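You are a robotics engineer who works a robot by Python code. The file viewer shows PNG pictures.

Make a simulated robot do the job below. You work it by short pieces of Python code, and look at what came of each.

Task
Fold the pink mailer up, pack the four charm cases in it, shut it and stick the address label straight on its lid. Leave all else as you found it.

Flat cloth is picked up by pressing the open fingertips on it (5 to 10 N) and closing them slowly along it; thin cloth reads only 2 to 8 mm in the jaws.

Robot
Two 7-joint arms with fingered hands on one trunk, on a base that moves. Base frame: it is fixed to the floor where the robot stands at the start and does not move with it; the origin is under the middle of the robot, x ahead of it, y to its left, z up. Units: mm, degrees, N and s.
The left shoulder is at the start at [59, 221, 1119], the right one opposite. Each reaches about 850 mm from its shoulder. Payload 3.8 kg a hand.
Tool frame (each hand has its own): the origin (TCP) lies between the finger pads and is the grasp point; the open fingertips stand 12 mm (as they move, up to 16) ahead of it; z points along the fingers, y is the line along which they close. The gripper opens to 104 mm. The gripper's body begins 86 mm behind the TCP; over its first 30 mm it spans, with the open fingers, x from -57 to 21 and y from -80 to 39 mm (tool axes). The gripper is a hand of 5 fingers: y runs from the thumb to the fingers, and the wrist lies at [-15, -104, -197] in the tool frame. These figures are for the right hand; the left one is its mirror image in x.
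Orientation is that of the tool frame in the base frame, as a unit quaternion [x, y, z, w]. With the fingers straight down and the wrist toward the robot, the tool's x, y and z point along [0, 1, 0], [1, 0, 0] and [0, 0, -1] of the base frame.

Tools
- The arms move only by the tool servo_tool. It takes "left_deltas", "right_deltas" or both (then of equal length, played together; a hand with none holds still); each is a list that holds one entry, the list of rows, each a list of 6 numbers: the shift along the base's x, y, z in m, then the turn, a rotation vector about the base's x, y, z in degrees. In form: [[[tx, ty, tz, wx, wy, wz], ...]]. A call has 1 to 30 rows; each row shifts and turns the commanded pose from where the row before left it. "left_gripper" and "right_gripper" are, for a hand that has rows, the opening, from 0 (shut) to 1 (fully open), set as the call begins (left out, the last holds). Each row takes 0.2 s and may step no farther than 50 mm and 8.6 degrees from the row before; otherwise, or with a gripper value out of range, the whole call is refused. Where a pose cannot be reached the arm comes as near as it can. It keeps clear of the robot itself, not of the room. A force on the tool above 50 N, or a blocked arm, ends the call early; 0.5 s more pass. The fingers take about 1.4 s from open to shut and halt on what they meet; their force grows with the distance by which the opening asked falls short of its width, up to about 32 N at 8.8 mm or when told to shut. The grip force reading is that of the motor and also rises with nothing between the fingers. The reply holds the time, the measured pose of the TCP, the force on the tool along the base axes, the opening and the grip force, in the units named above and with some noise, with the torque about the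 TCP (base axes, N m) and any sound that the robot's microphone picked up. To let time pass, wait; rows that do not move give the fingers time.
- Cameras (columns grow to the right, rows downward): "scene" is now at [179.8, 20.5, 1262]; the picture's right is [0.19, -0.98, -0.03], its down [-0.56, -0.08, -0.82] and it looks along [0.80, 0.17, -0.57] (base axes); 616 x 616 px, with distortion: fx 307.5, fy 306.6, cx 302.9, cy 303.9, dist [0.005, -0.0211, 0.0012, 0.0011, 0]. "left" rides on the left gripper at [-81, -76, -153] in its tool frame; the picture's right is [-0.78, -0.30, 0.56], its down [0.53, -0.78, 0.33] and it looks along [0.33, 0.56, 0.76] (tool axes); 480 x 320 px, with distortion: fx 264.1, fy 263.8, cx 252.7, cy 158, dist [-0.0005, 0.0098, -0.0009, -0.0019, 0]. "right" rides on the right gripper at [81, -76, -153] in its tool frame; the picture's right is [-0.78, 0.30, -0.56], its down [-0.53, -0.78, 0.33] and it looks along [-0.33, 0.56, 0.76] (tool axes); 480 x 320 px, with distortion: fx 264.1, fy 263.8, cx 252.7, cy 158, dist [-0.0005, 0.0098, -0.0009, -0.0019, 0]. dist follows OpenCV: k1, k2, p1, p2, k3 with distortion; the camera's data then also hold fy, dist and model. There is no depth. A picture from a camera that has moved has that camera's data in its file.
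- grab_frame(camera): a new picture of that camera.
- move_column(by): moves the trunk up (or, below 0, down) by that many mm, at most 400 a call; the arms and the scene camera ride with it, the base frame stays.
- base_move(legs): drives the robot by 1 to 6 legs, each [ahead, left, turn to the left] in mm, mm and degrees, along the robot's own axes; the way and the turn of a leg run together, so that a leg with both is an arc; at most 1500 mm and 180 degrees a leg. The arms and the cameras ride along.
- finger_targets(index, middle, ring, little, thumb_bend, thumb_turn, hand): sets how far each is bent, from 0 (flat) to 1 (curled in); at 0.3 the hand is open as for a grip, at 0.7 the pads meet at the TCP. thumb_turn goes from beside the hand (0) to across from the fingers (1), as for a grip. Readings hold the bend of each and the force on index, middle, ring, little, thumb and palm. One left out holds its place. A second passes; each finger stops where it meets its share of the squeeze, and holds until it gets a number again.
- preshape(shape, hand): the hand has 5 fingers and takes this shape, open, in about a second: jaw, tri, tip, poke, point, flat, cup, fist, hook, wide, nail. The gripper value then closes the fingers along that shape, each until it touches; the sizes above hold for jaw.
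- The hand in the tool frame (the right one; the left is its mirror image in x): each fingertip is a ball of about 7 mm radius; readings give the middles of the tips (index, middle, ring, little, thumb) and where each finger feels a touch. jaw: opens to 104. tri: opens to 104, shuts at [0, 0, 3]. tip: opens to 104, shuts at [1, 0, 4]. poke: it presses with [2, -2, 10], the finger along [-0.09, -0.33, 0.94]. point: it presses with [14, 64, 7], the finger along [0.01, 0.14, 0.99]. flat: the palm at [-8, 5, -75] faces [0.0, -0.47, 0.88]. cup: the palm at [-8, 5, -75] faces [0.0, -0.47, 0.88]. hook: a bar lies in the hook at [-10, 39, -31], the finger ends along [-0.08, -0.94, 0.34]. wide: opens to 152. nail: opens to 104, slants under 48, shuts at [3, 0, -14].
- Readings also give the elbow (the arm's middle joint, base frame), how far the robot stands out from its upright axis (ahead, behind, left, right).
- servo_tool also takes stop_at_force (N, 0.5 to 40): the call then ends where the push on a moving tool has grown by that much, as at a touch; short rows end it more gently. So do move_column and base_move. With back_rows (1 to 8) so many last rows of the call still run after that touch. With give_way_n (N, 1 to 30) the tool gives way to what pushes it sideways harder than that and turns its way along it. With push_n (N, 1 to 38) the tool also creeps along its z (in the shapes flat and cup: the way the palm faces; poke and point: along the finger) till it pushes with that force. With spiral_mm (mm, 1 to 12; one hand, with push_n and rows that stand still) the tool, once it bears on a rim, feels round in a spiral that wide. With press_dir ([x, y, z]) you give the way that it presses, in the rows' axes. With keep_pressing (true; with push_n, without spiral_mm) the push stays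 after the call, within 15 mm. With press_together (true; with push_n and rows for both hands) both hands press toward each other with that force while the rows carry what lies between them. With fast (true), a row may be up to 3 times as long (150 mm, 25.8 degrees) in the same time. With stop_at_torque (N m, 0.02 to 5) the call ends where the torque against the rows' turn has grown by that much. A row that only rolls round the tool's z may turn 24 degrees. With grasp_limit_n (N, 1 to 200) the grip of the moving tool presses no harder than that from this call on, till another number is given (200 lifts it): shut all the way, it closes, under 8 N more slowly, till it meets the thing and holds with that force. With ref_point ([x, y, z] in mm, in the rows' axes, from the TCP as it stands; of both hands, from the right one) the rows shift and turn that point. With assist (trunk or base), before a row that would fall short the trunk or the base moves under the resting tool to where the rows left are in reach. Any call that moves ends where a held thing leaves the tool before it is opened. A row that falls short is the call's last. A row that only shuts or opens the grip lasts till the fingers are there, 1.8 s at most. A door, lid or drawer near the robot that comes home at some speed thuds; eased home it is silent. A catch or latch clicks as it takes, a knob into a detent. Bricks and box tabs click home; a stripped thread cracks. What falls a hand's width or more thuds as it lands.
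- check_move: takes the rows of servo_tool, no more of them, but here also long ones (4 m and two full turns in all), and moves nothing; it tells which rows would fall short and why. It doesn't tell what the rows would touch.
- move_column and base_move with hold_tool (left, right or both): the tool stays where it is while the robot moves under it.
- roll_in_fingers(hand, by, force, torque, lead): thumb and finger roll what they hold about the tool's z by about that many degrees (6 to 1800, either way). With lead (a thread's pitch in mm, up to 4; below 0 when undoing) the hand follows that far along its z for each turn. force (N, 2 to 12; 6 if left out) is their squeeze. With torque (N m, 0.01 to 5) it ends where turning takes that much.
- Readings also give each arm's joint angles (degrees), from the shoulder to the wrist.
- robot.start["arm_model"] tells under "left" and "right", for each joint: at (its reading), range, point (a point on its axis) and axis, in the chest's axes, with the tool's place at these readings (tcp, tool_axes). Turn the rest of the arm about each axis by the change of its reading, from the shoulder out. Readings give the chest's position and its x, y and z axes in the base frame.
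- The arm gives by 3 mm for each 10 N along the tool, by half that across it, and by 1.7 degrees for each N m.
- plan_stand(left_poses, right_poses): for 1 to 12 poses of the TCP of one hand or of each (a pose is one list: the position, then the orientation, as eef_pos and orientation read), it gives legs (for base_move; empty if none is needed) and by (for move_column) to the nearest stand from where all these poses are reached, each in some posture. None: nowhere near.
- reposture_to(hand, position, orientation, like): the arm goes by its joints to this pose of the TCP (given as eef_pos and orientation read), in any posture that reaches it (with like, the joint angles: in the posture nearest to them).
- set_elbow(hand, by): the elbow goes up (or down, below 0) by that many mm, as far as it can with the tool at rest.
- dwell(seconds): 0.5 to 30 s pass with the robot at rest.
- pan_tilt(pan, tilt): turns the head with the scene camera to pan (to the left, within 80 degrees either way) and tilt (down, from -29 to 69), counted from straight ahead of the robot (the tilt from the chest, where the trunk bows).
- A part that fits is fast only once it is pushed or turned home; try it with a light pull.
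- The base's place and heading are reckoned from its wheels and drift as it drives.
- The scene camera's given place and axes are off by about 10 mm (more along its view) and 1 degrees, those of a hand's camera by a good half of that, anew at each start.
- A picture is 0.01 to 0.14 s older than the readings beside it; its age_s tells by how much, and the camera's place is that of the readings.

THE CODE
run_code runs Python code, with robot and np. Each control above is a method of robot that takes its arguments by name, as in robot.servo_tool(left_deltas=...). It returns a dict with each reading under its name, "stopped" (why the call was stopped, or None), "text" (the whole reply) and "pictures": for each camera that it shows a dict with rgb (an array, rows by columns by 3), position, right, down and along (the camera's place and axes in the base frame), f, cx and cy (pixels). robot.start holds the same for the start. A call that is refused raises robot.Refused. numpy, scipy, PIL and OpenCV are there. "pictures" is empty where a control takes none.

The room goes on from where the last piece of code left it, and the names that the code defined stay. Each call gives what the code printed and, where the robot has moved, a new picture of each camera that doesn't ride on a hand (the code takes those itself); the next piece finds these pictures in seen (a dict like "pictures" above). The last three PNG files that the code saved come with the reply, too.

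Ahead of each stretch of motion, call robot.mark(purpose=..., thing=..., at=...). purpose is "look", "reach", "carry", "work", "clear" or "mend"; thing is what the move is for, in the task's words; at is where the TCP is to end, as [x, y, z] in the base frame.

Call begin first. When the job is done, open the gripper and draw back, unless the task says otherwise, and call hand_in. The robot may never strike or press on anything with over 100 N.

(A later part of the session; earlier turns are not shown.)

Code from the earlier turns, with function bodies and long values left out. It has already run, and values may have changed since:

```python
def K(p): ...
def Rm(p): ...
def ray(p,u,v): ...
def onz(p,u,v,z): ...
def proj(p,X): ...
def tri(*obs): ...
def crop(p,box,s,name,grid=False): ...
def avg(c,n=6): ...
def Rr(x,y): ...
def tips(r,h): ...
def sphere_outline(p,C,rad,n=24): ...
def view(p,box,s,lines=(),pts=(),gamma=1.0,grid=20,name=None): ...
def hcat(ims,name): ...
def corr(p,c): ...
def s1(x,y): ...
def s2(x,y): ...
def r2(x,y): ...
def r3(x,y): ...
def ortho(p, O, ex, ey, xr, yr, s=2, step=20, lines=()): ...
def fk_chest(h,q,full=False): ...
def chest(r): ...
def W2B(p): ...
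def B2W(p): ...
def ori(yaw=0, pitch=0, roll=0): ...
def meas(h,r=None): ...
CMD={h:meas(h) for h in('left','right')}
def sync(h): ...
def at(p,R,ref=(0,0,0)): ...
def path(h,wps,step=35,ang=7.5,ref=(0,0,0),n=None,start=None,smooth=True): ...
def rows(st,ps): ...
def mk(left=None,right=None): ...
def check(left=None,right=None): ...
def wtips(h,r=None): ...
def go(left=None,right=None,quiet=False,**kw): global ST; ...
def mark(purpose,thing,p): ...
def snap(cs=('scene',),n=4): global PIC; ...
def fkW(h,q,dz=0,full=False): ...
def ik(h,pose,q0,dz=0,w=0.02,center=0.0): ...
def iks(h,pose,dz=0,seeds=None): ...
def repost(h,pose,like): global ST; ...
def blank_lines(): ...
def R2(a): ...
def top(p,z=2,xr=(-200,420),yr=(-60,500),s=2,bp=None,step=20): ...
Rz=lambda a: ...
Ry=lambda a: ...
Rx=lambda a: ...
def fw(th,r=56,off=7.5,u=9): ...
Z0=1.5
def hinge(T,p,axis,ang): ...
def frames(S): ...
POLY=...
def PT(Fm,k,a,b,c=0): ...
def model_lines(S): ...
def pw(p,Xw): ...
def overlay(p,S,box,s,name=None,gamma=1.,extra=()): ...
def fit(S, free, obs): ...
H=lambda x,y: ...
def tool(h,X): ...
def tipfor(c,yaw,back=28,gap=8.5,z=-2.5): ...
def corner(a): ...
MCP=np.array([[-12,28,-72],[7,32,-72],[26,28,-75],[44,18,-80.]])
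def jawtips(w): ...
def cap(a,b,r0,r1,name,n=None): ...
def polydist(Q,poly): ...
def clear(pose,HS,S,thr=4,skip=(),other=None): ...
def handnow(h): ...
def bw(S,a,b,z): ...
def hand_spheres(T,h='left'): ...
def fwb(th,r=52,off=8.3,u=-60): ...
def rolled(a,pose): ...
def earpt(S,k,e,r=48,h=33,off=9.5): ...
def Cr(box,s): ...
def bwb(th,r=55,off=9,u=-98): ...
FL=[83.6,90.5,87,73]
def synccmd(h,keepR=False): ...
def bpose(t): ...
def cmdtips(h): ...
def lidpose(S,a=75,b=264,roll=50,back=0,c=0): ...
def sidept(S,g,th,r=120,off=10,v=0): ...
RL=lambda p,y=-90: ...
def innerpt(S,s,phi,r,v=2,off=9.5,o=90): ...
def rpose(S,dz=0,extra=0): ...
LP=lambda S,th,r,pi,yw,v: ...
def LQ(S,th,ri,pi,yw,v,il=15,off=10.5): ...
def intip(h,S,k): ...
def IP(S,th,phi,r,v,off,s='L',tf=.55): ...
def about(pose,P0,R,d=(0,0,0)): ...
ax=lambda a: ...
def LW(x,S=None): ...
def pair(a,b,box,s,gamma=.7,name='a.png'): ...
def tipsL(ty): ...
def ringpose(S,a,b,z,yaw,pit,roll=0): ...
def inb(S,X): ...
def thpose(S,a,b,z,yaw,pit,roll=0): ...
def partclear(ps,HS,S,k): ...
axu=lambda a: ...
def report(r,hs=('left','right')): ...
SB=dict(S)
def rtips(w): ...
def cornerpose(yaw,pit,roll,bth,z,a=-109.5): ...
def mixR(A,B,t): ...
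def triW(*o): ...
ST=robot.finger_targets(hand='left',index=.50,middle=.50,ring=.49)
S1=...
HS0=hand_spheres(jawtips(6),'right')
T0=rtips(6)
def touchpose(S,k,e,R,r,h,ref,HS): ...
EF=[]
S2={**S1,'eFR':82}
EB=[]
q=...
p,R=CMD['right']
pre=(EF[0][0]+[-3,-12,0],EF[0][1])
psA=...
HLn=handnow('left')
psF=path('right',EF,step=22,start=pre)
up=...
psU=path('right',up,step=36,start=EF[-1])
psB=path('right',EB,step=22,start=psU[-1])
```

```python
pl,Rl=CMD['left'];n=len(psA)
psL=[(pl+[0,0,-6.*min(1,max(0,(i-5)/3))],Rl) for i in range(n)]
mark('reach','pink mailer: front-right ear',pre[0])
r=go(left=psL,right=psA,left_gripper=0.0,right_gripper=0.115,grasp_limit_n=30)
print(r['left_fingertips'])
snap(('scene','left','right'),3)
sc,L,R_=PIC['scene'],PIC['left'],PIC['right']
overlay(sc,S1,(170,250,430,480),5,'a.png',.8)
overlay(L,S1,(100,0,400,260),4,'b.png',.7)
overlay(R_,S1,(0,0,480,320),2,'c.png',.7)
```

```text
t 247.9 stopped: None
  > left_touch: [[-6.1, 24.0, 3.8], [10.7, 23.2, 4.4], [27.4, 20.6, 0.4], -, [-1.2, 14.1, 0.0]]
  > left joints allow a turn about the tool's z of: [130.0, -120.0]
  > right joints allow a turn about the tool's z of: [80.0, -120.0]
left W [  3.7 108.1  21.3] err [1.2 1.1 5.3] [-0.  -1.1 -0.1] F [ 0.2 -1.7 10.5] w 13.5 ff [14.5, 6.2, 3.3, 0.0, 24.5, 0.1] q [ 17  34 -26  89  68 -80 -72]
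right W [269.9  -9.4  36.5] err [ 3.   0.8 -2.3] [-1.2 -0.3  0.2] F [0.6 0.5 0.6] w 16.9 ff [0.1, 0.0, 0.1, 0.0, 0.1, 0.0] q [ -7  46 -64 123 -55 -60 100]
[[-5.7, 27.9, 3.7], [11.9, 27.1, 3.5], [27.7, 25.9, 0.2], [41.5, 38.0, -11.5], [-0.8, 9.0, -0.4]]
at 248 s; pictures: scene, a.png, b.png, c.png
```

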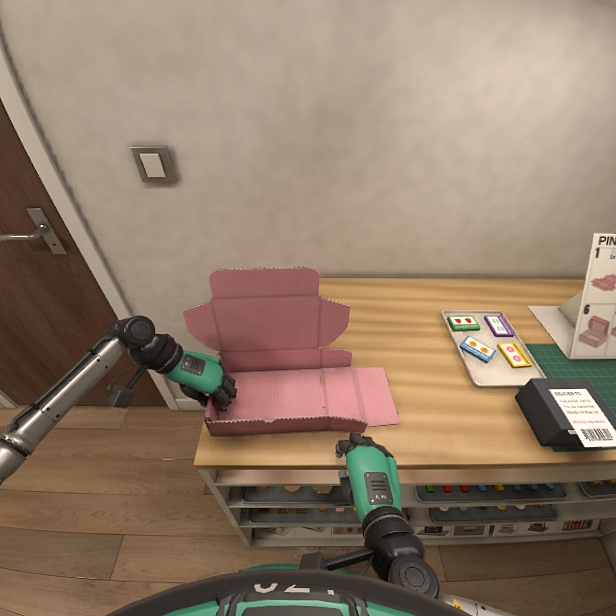

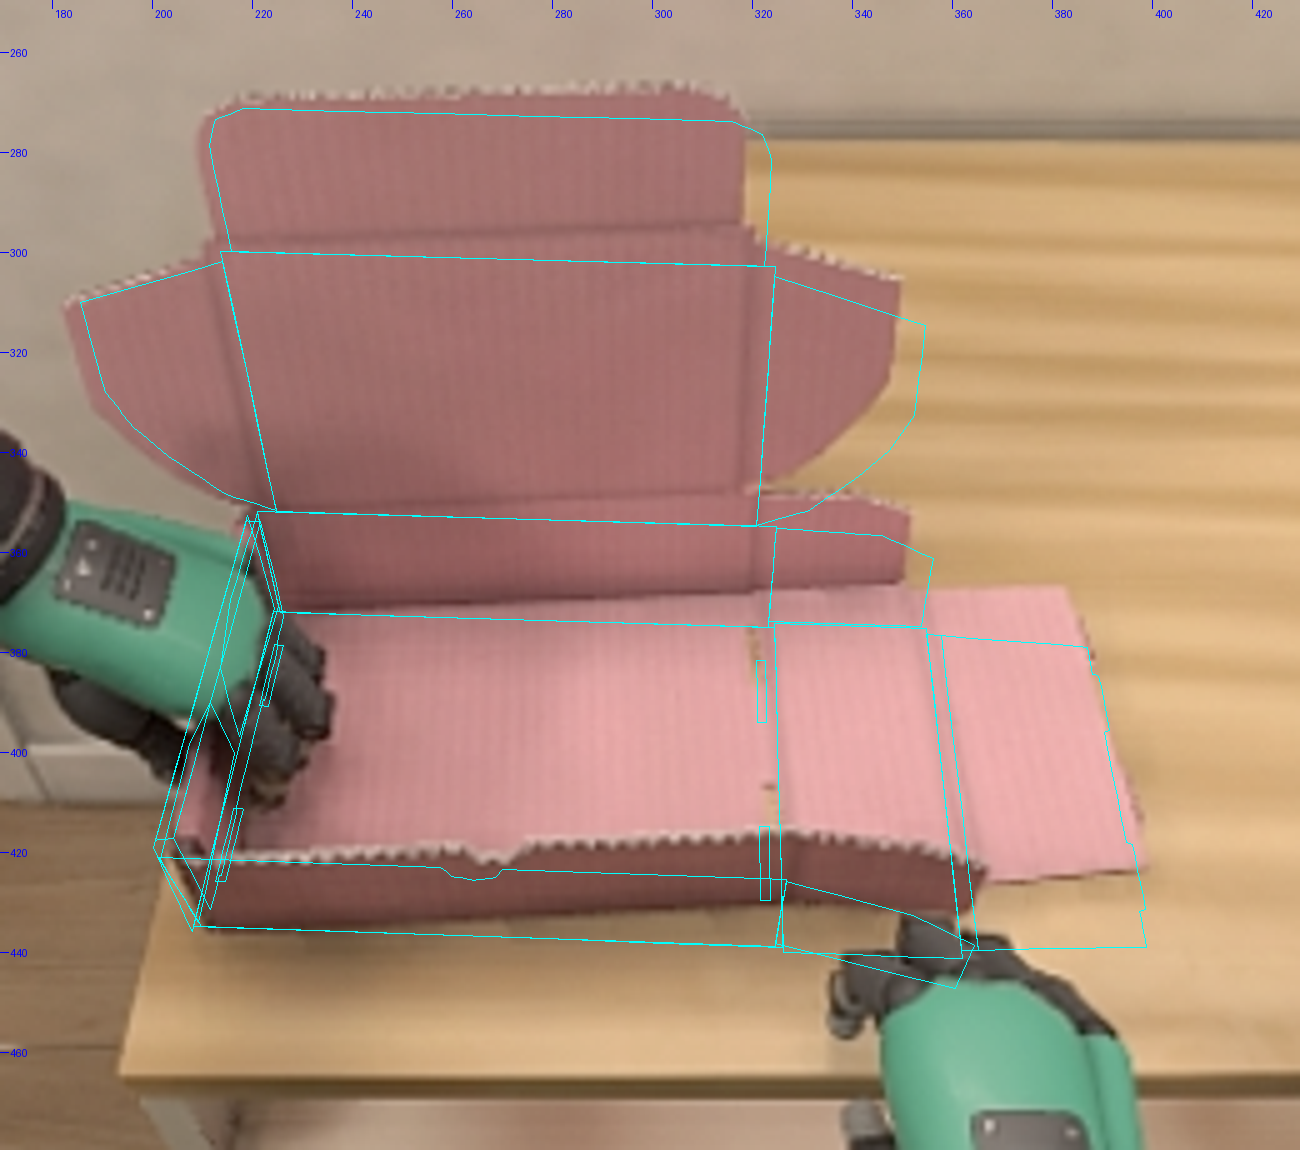

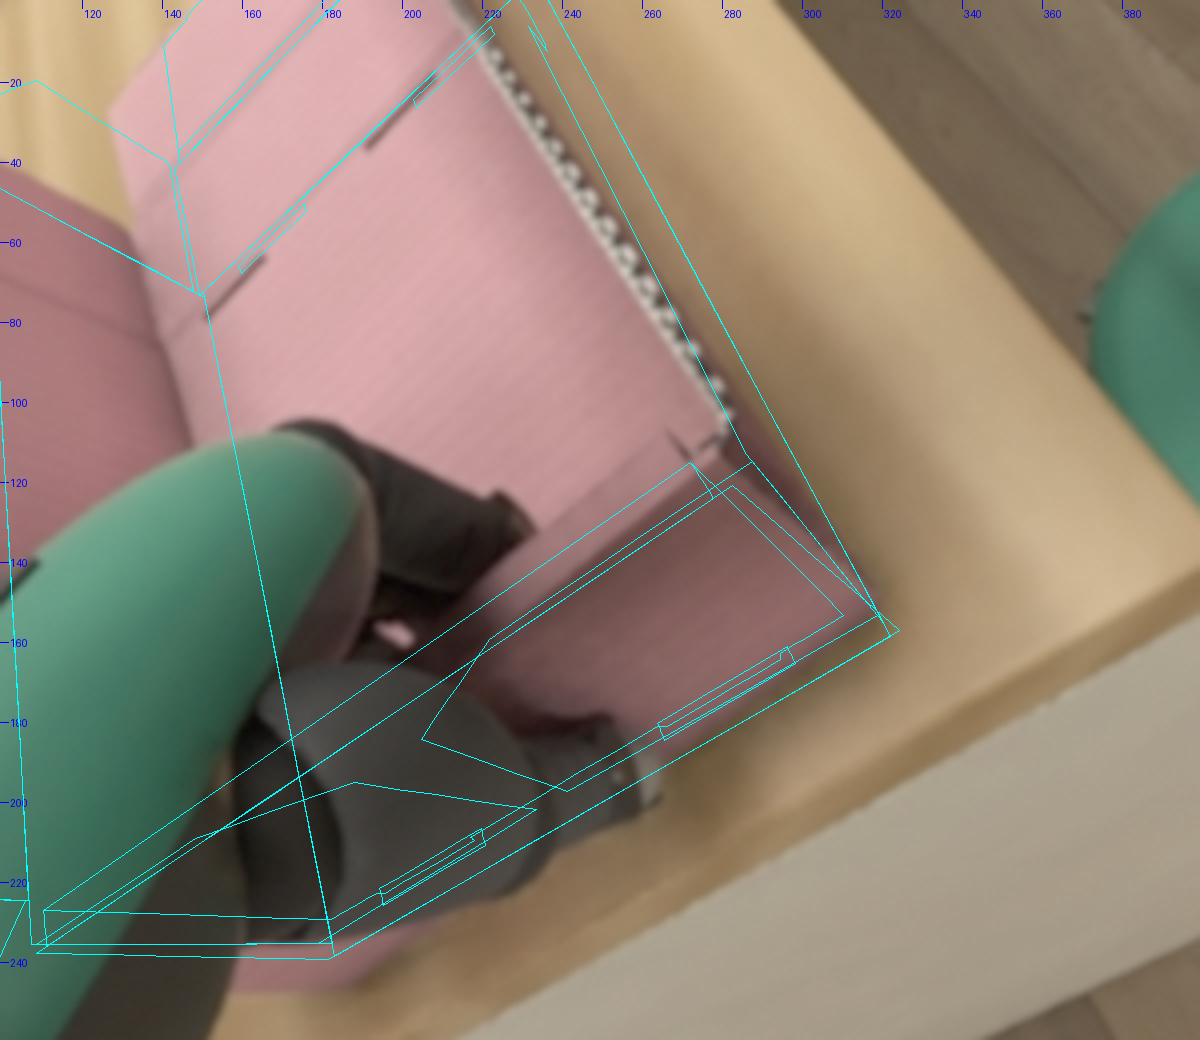

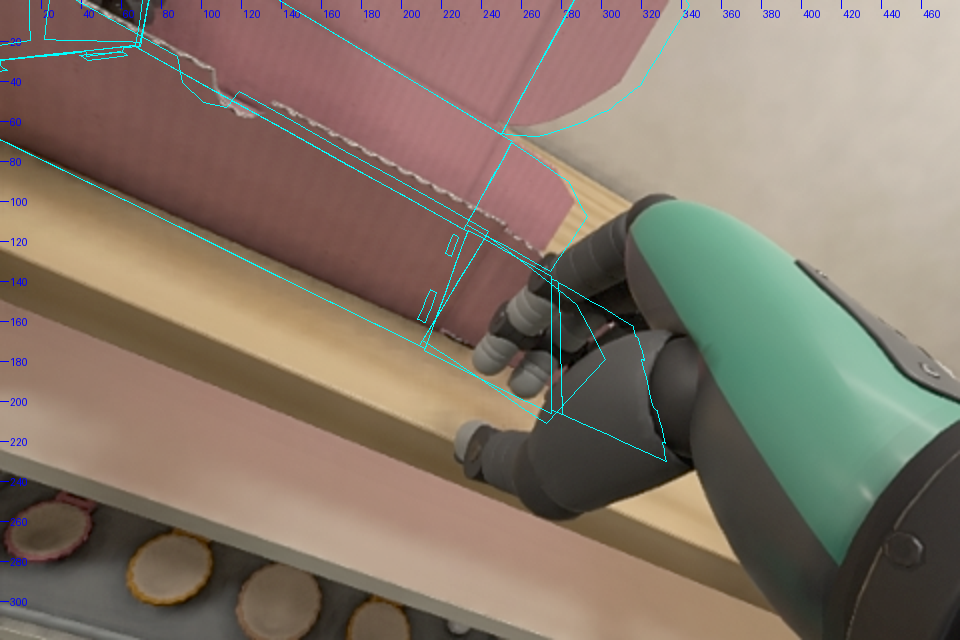

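```python
c=Cr((170,250),5);l=Cr((100,0),4);rr=Cr((0,0),2)
obs=[(sc,'floor',109,55,*c(753,627)),(sc,'floor',109,24,*c(758,682)),(sc,'floor',109,-24,*c(769,785)),
(sc,'iR',257.5,68,*c(1066,587)),(sc,'iR',257.5,-68,*c(1149,869)),
(sc,'lid',-104,285,*c(204,241)),(sc,'dL',-163,258,*c(64,302)),(sc,'dR',163,258,*c(903,279)),(sc,'lid',104,285,*c(753,225)),
(sc,'F',112.5,-142.5,*c(797,833)),(sc,'B',112.5,141.5,*c(762,491)),(sc,'eBR',182,124,*c(911,512)),(sc,'eFR',182,-124,*c(986,868)),
(L,'floor',109,55,*l(205,319)),(L,'floor',109,24,*l(264,257)),(L,'floor',109,-24,*l(365,150)),(L,'floor',-115.5,-75,*l(888,603)),(L,'F',-112.5,-142.5,*l(727,420)),(L,'oL',-185,-75,*l(706,458)),
(R_,'F',112.5,-142.5,*rr(497,222)),(R_,'floor',115.5,-75,*rr(441,331)),(R_,'B',112.5,141.5,*rr(515,133))]
S1=fit({**S1,'rot':3},['u','v','rot','F','B','lid','oL','oR','eFR','eBR'],obs)
overlay(sc,S1,(170,250,430,480),5,'a.png',.8)
def earplan():
    global EF,EB,S2
    q=np.array(ST['right_joint angles']);EF=[]
    for e,yaw,pit,roll,r_ in[(S1['eFR'],4,28,10,28),(15,12,27,10,32),(45,22,25,8,38),(75,33,22,6,44),(105,44,19,5,48),(130,53,16,5,50),(150,59,14,5,52)]:
        P,S_,ct=touchpose(S1,'eFR',e,ori(yaw,pit,roll),r_,42,T0[0],HS0);q,er=ik('right',P,q);EF.append(P)
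        print(round(e),P[0].round(),ct,q.round(),round(er,1),clear(P,HS0,S_,thr=6,skip=('eFR',)))
    S2={**S1,'eFR':82};EB=[]
    for e,yaw,pit,roll,r_ in[(0,73,37,0,54),(25,73,36,0,52),(50,72,35,0,49),(75,71,32,0,50),(105,70,28,0,56),(130,68,24,0,63),(149,66,20,0,66)]:
        P,S_,ct=touchpose(S2,'eBR',e,ori(yaw,pit,roll),r_,40,T0[0],HS0);q,er=ik('right',P,q);EB.append(P)
        print(e,P[0].round(),ct,q.round(),round(er,1),clear(P,HS0,S_,thr=6,skip=('eBR',)))
earplan()
```

```text
rms 1.15 {'u': 132.5, 'v': 133.4, 'rot': 2.7, 'F': 84.2, 'B': 87.4, 'lid': -4.5, 'oL': 90.1, 'oR': 1.4, 'eFR': -7.7, 'eBR': -2.1}
-8 [281.  25.  38.] ('middle', [46.0, 64.0]) [ -3.  48. -62. 121. -52. -55. 100.] 0.0 {}
15 [293.  44.  40.] ('middle', [54.0, 63.0]) [  1.  54. -61. 121. -45. -44. 100.] 0.0 {}
45 [294.  72.  44.] ('index', [43.0, 66.0]) [ 12.  57. -64. 118. -33. -32.  91.] 0.0 {}
75 [281.  96.  47.] ('index', [50.0, 58.0]) [ 29.  58. -75. 114. -15. -23.  77.] 0.0 {}
105 [256. 107.  48.] ('index', [56.0, 58.0]) [ 51.  55. -94. 109.   1. -16.  67.] 0.0 {}
130 [233. 102.  48.] ('index', [59.0, 57.0]) [  68.   49. -111.  105.   11.  -10.   63.] 0.0 {}
150 [218.  92.  48.] ('indextip', [52.0, 42.0]) [  76.   44. -120.  104.   15.   -7.   63.] 0.0 {'F': ('thumb', 3.6)}
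0 [306. 230.  38.] ('index', [54.0, 65.0]) [  63.   31. -111.   45.   17.   55.   50.] 0.0 {}
25 [305. 207.  39.] ('index', [52.0, 65.0]) [  64.   37. -111.   56.   17.   50.   48.] 0.0 {}
50 [295. 188.  40.] ('index', [50.0, 65.0]) [  65.   41. -111.   66.   17.   43.   46.] 0.0 {}
75 [280. 172.  42.] ('index', [50.0, 58.0]) [  66.   43. -112.   75.   16.   34.   46.] 0.0 {}
105 [257. 157.  43.] ('middle', [40.0, 67.0]) [  69.   44. -114.   82.   16.   24.   48.] 0.0 {}
130 [234. 151.  44.] ('ring', [34.0, 63.0]) [  71.   42. -115.   87.   17.   15.   50.] 0.0 {'eFR': ('thumb', 0.0)}
149 [213. 157.  44.] ('ring', [44.0, 62.0]) [  75.   37. -118.   88.   18.    8.   53.] 0.0 {'B': ('little', 5.6), 'lid': ('little', 5.3), 'eFR': ('thumb', 2.2)}
at 248 s; pictures: a.png
```

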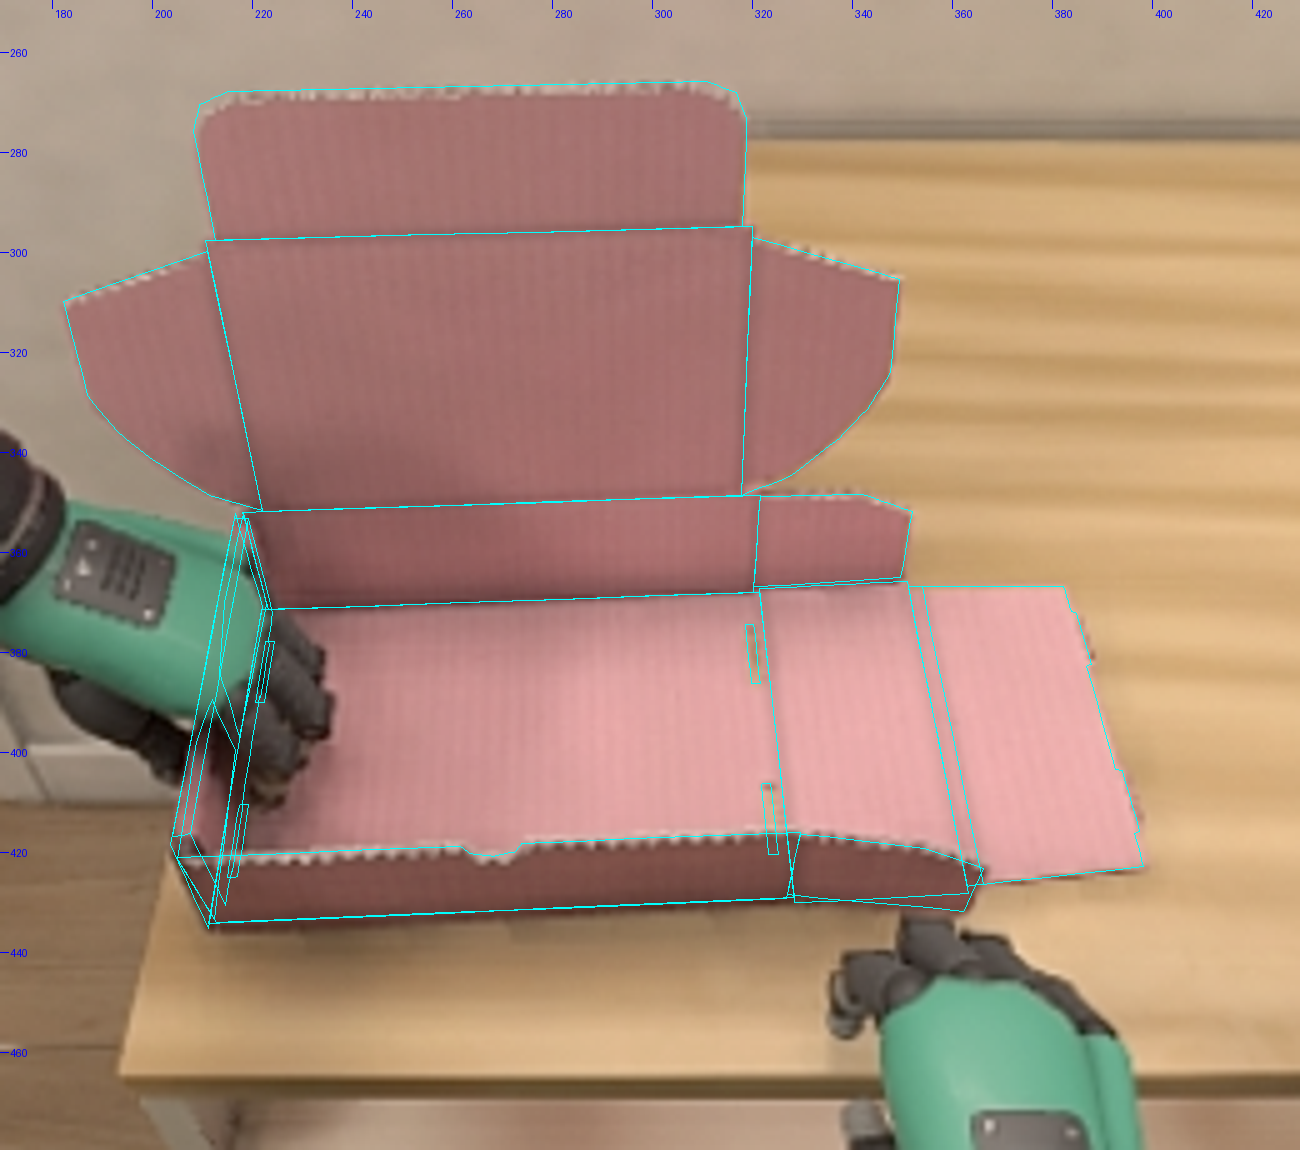

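```python
psF=path('right',EF,step=19)
mark('work','pink mailer: front-right ear',EF[-1][0])
r=go(right=psF,right_gripper=0.04)
print(r['right_fingertips'],r['left_contact_force'])
snap(('scene','left','right'),3)
sc,L,R_=PIC['scene'],PIC['left'],PIC['right']
Sx={**S1,'eFR':150}
overlay(sc,Sx,(170,250,430,480),5,'a.png',.8)
overlay(L,Sx,(60,0,360,200),4,'b.png',.7)
overlay(R_,Sx,(0,0,480,320),2,'c.png',.7)
```

```text
t 250.6 stopped: None
  > left_touch: [[-6.1, 22.4, 3.8], [11.2, 22.4, 3.3], [27.6, 20.9, -0.7], -, [-0.2, 13.6, 0.0]]
  > right_touch: [-, -, -, -, [8.6, -23.8, -21.0]]
  > right joints allow a turn about the tool's z of: [140.0, -300.0]
right W [219.3  91.3  49.1] err [ 1.1 -0.7  1.6] [-0.2 -1.4  0.2] F [ 0.6  1.  -0.5] w 6.3 ff [0.3, 0.0, 0.0, 0.0, 1.2, 0.0] q [  74   45 -116  105   35  -10   40]
[[7.6, 11.7, 4.9], [-11.5, 10.8, 4.2], [-27.3, 11.3, -0.5], [-41.6, 13.0, -12.6], [-1.3, -12.2, 2.8]] [-1.0, 1.3, 10.9]
at 251 s; pictures: scene, a.png, b.png, c.png
```

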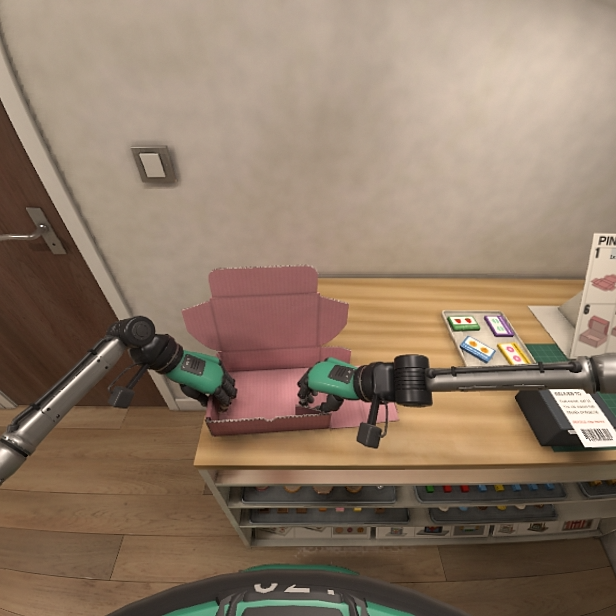

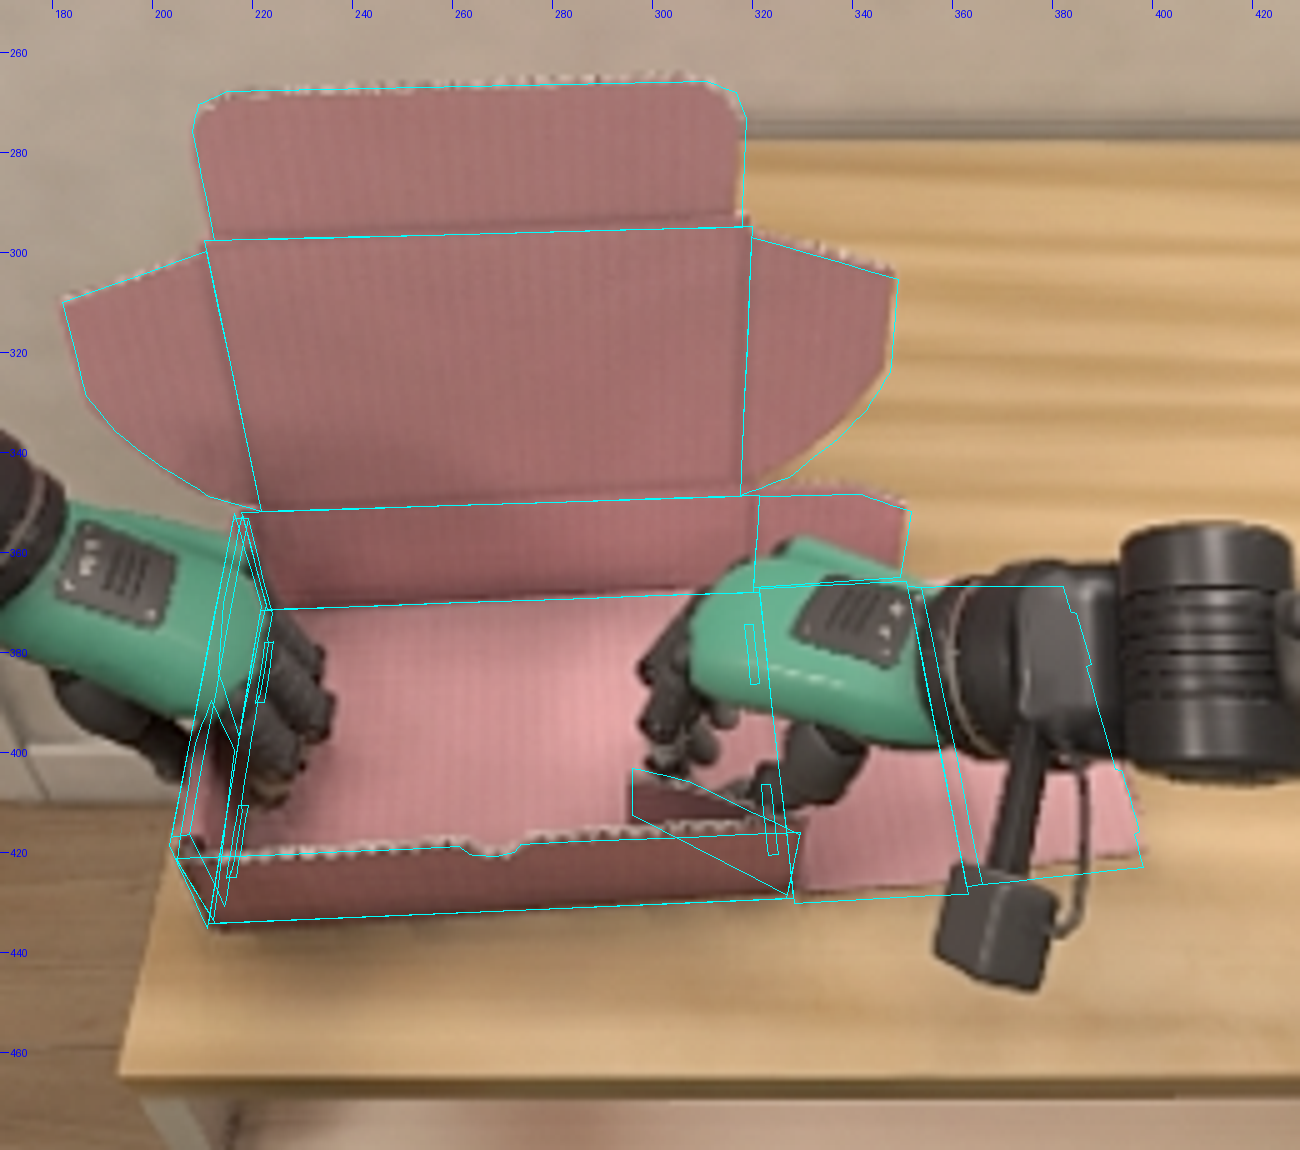

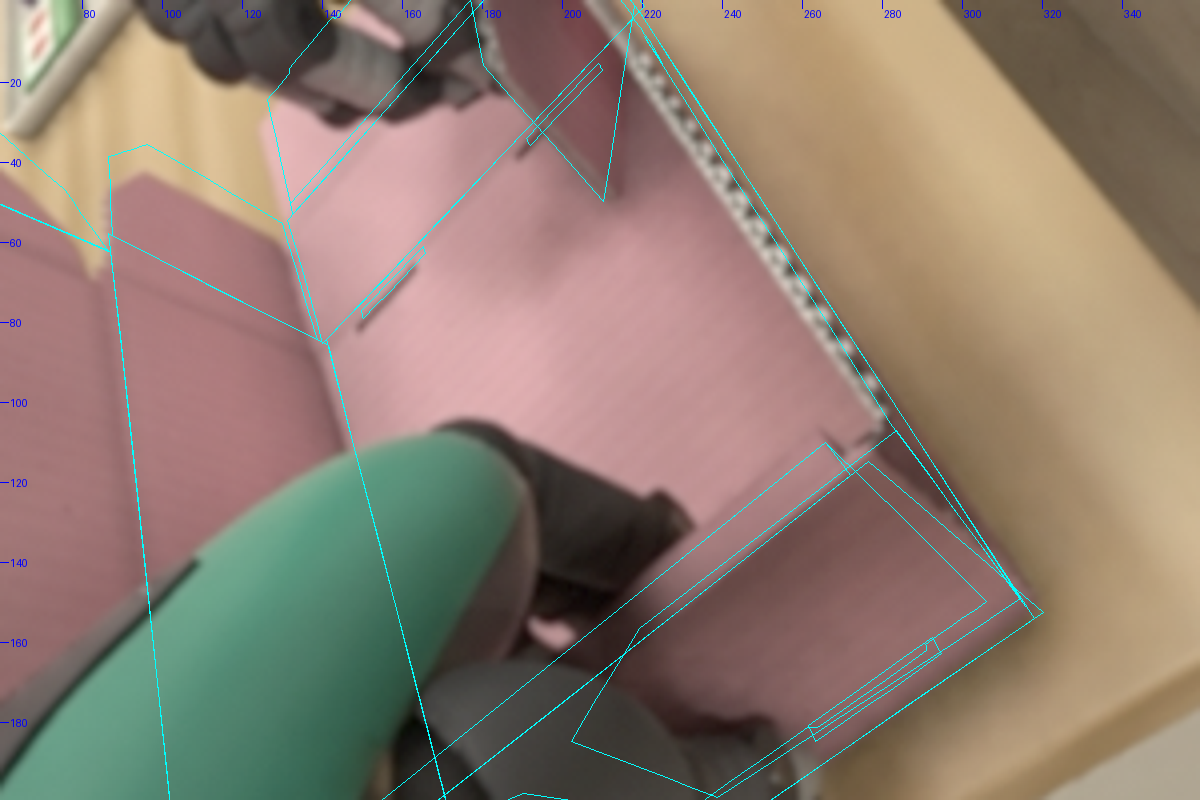

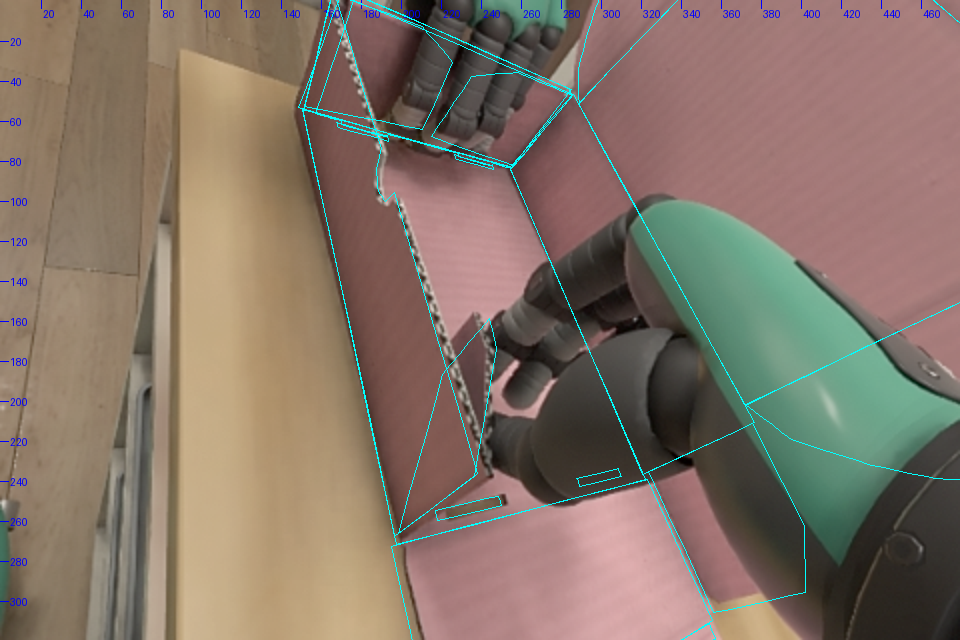

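```python
S1['rot']=3.1;S1['v']=134.2
import io,contextlib
with contextlib.redirect_stdout(io.StringIO()): earplan()
p,R=CMD['right']
up=[(p+[14,26,10],R),(p+[58,54,18],ori(65,21,3)),(np.array([335,188,58.]),ori(70,31,0)),(np.array([340,228,43.]),EB[0][1]),(EB[0][0]+[12,14,1],EB[0][1])]
psU=path('right',up,step=[26,34,36,26,18])
psB=path('right',EB,step=19,start=psU[-1])
q=np.array(ST['right_joint angles'])
for i,x in enumerate(psU):
    q,er=ik('right',x,q);print(x[0].round(),q.round(),round(er,1),clear(x,HS0,{**S1,'eFR':[125,90][i] if i<2 else 82},thr=8))
print(len(psU),len(psB));check(right=psU+psB)
```

```text
[227. 112.  55.] [  78.   44. -120.  102.   38.   -4.   41.] 0.0 {'eFR': ('indextip', -4.8)}
[246. 129.  62.] [  84.   44. -127.   98.   38.    4.   42.] 0.0 {'eFR': ('thumbtip', 0.0)}
[274. 144.  65.] [  86.   45. -131.   94.   34.   16.   43.] 0.0 {'eFR': ('indextip', 7.6)}
[304. 162.  64.] [  85.   46. -132.   86.   32.   27.   43.] 0.0 {}
[331. 181.  60.] [  81.   45. -131.   76.   31.   39.   42.] 0.0 {}
[338. 203.  53.] [  76.   40. -130.   64.   32.   48.   42.] 0.0 {}
[340. 225.  44.] [  70.   33. -128.   48.   32.   59.   45.] 0.0 {}
[335. 238.  41.] [  68.   28. -128.   39.   33.   63.   47.] 0.0 {}
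[318. 245.  39.] [  67.   25. -127.   35.   33.   63.   48.] 0.0 {}
9 9
CHECK every row is in reach
right fingertips at the last pose, as now bent (base frame): [[600.0, 411.0, 893.0], [617.0, 404.0, 894.0], [632.0, 399.0, 898.0], [646.0, 393.0, 910.0], [602.0, 387.0, 888.0]]
at 251 s; pictures: scene
```

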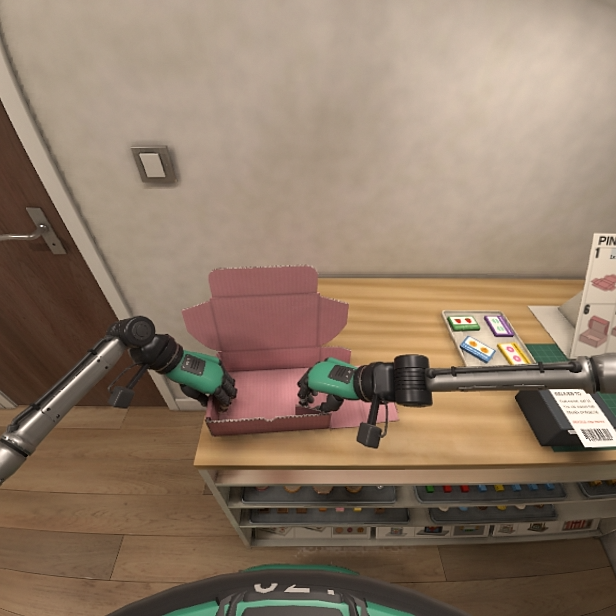

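```python
mark('work','pink mailer: back-right ear',EB[-1][0])
r=go(right=psU+psB)
print(r['left_contact_force'])
snap(('scene','left','right'),3)
sc,L,R_=PIC['scene'],PIC['left'],PIC['right']
Sx={**S1,'eFR':82,'eBR':149}
overlay(sc,Sx,(170,250,430,480),5,'a.png',.8)
overlay(L,Sx,(60,0,360,200),4,'b.png',.7)
overlay(R_,Sx,(0,0,480,320),2,'c.png',.7)
```

```text
t 254.7 stopped: None
  > left_touch: [[-6.1, 23.5, 4.2], [10.8, 22.4, 3.6], [26.3, 19.9, -0.5], -, [0.3, 13.7, 0.2]]
  > right_touch: [-, -, [-33.9, 31.0, -13.2], -, -]
  > right joints allow a turn about the tool's z of: [200.0, -280.0]
right W [212.8 158.2  45. ] err [ 0.4 -0.2  0.7] [ 0.  -1.3  0.2] F [-0.9 -2.  -0.2] w 5.9 ff [0.1, 0.0, 0.7, 0.1, 0.0, 0.0] q [  79   36 -123   88   32    8   43]
[0.9, 0.3, 8.6]
at 255 s; pictures: scene, a.png, b.png, c.png
```

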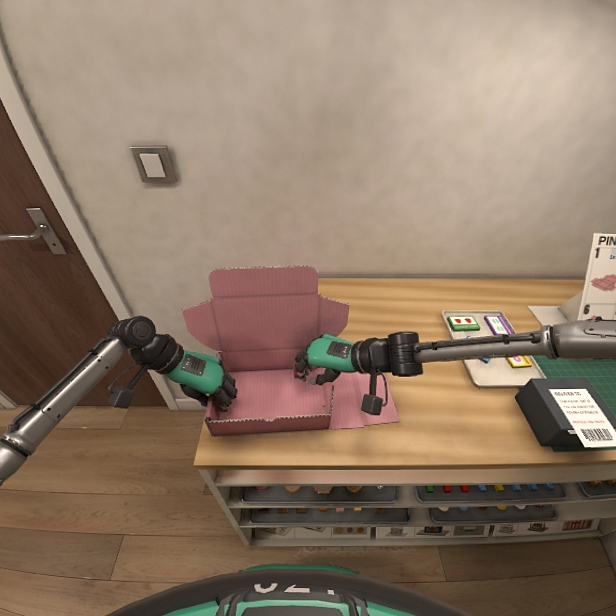

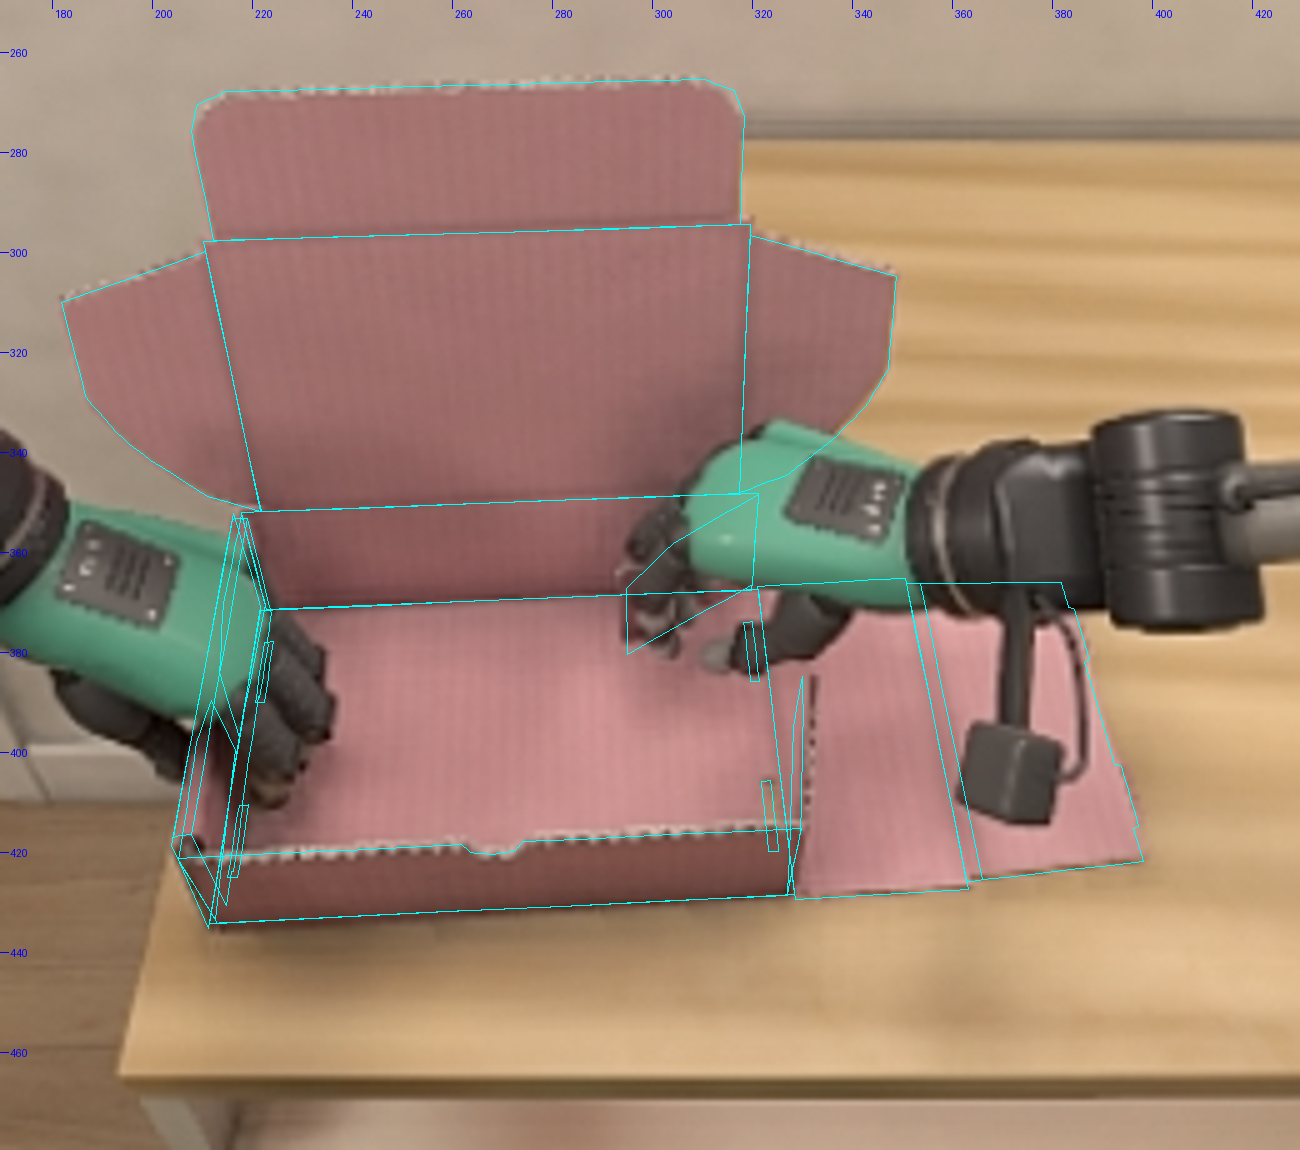

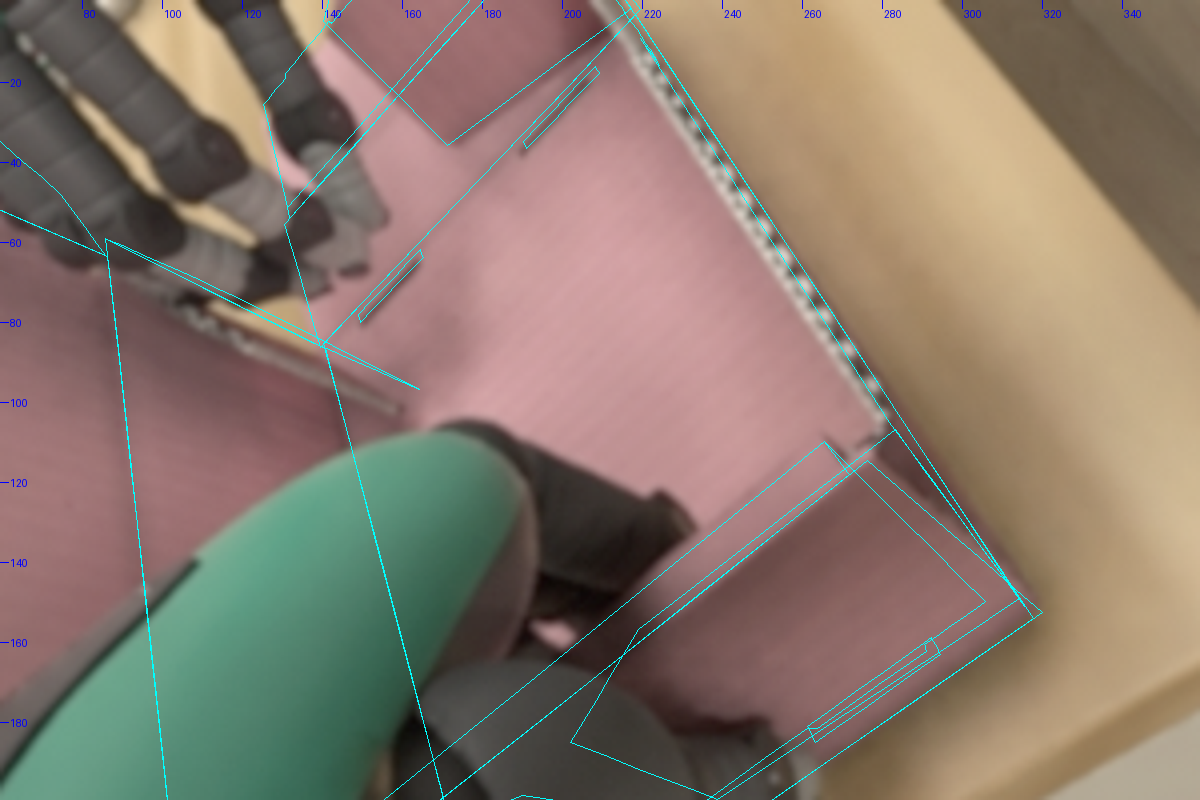

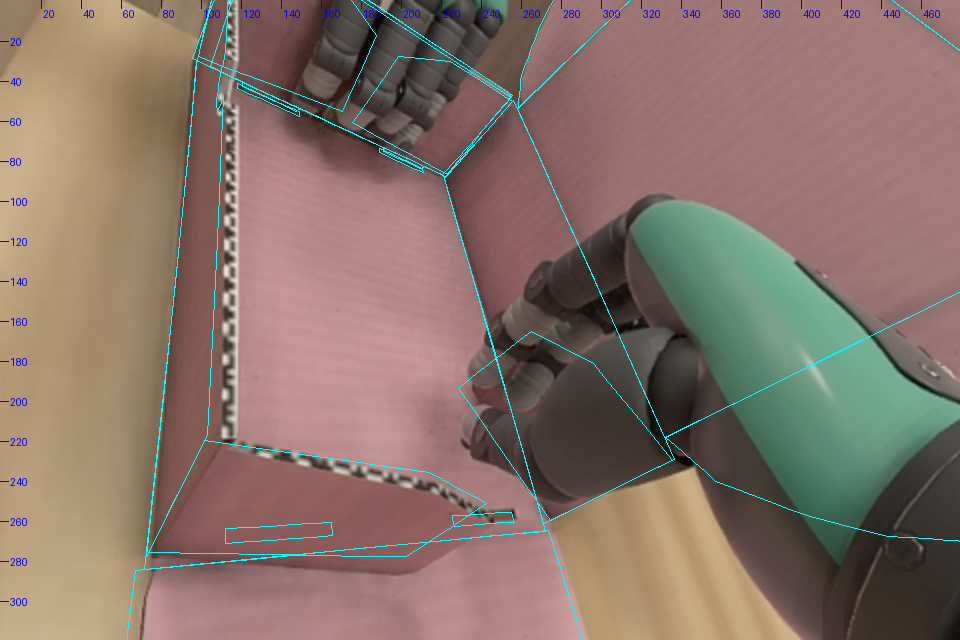

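```python
print(MCP,FL)
S3={**S1,'eFR':80,'eBR':82,'F':85.5}
synccmd('left');print(inb(S3,wtips('left')).round(1))
HLn=handnow('left');pm,Rm_=meas('left')
def axb(S,a): return Rz(S['rot'])@Ry(a)@Rz(-S['rot'])
E=bw(S3,-116.5,0,0.5);tl=wtips('left');Pp=(tl[0]*.35+tl[1]*.15+tl[4]*.5)
def tiltS(S,tau):
    c=E+axb(S,-tau)@(bw(S,0,0,Z0)-E);return {**S,'u':c[0],'v':c[1],'z':c[2]-Z0,'ty':-tau}
def lefttilt(rel,tau): return about(about((pm,Rm_),Pp,axb(S3,-rel)),E,axb(S3,-tau))
q=np.array(ST['left_joint angles'])
for rel,tau in[(0,0),(10,0),(15,0),(20,0),(25,0),(20,8),(20,15),(20,20)]:
    P=lefttilt(rel,tau);S_=tiltS(S3,tau);q,er=ik('left',P,q)
    print(rel,tau,P[0].round(),q.round(),round(er,1),partclear(P,HLn,S_,'tL'),clear(P,HLn,S_,thr=6,skip=('tL','iL','oL','eFL','eBL')),PT(frames(S_),'iR',257.5,0).round())
```

```text
[[-12.  28. -72.]
 [  7.  32. -72.]
 [ 26.  28. -75.]
 [ 44.  18. -80.]] [83.6, 90.5, 87, 73]
left cmd-meas [-2.4 -0.  -3.5] resid 0.8
[[-100.6  -28.    13.8]
 [-101.5  -10.5   12.9]
 [-101.2    5.    17.2]
 [ -85.1   19.6   26.7]
 [-119.4  -21.6   17.5]]
0 0 [  6. 107.  20.] [ 17.  34. -26.  89.  68. -79. -72.] 0.0 {np.str_('index'): 9.6, np.str_('little'): 7.9} {'floor': ('middletip', 5.0)} [390. 148.   5.]
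10 0 [  6. 107.  17.] [ 14.  33. -21.  84.  77. -78. -81.] 0.0 {np.str_('index'): 1.1, np.str_('little'): -0.6, np.str_('middle'): 5.8, np.str_('ring'): 4.5} {} [390. 148.   5.]
15 0 [  6. 107.  15.] [ 14.  32. -18.  81.  81. -79. -86.] 0.0 {np.str_('index'): -2.8, np.str_('little'): -4.0, np.str_('middle'): 2.0, np.str_('ring'): 0.8} {} [390. 148.   5.]
20 0 [  6. 107.  14.] [ 13.  31. -16.  78.  86. -80. -91.] 0.0 {np.str_('index'): -6.9, np.str_('little'): -8.0, np.str_('middle'): -1.9, np.str_('ring'): -3.0} {} [390. 148.   5.]
25 0 [  6. 107.  12.] [ 13.  30. -14.  74.  90. -81. -96.] 0.0 {np.str_('index'): -7.1, np.str_('little'): -7.8, np.str_('middle'): -4.7, np.str_('ring'): -5.8} {'floor': ('thumbtip', 5.6)} [390. 148.   5.]
20 8 [  4. 107.  12.] [ 14.  29. -13.  71.  92. -82. -99.] 0.0 {np.str_('index'): -6.9, np.str_('little'): -8.0, np.str_('middle'): -1.9, np.str_('ring'): -3.0} {} [385. 148.  57.]
20 15 [  3. 107.  10.] [  15.   27.  -11.   64.   97.  -86. -105.] 0.0 {np.str_('index'): -6.9, np.str_('little'): -8.0, np.str_('middle'): -1.9, np.str_('ring'): -3.0} {} [376. 147. 102.]
20 20 [  2. 106.   9.] [  17.   26.  -10.   58.  100.  -89. -110.] 0.0 {np.str_('index'): -6.9, np.str_('little'): -8.0, np.str_('middle'): -1.9, np.str_('ring'): -3.0} {'table': ('thumbtip', 5.8)} [366. 147. 133.]
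at 255 s; pictures: scene
```

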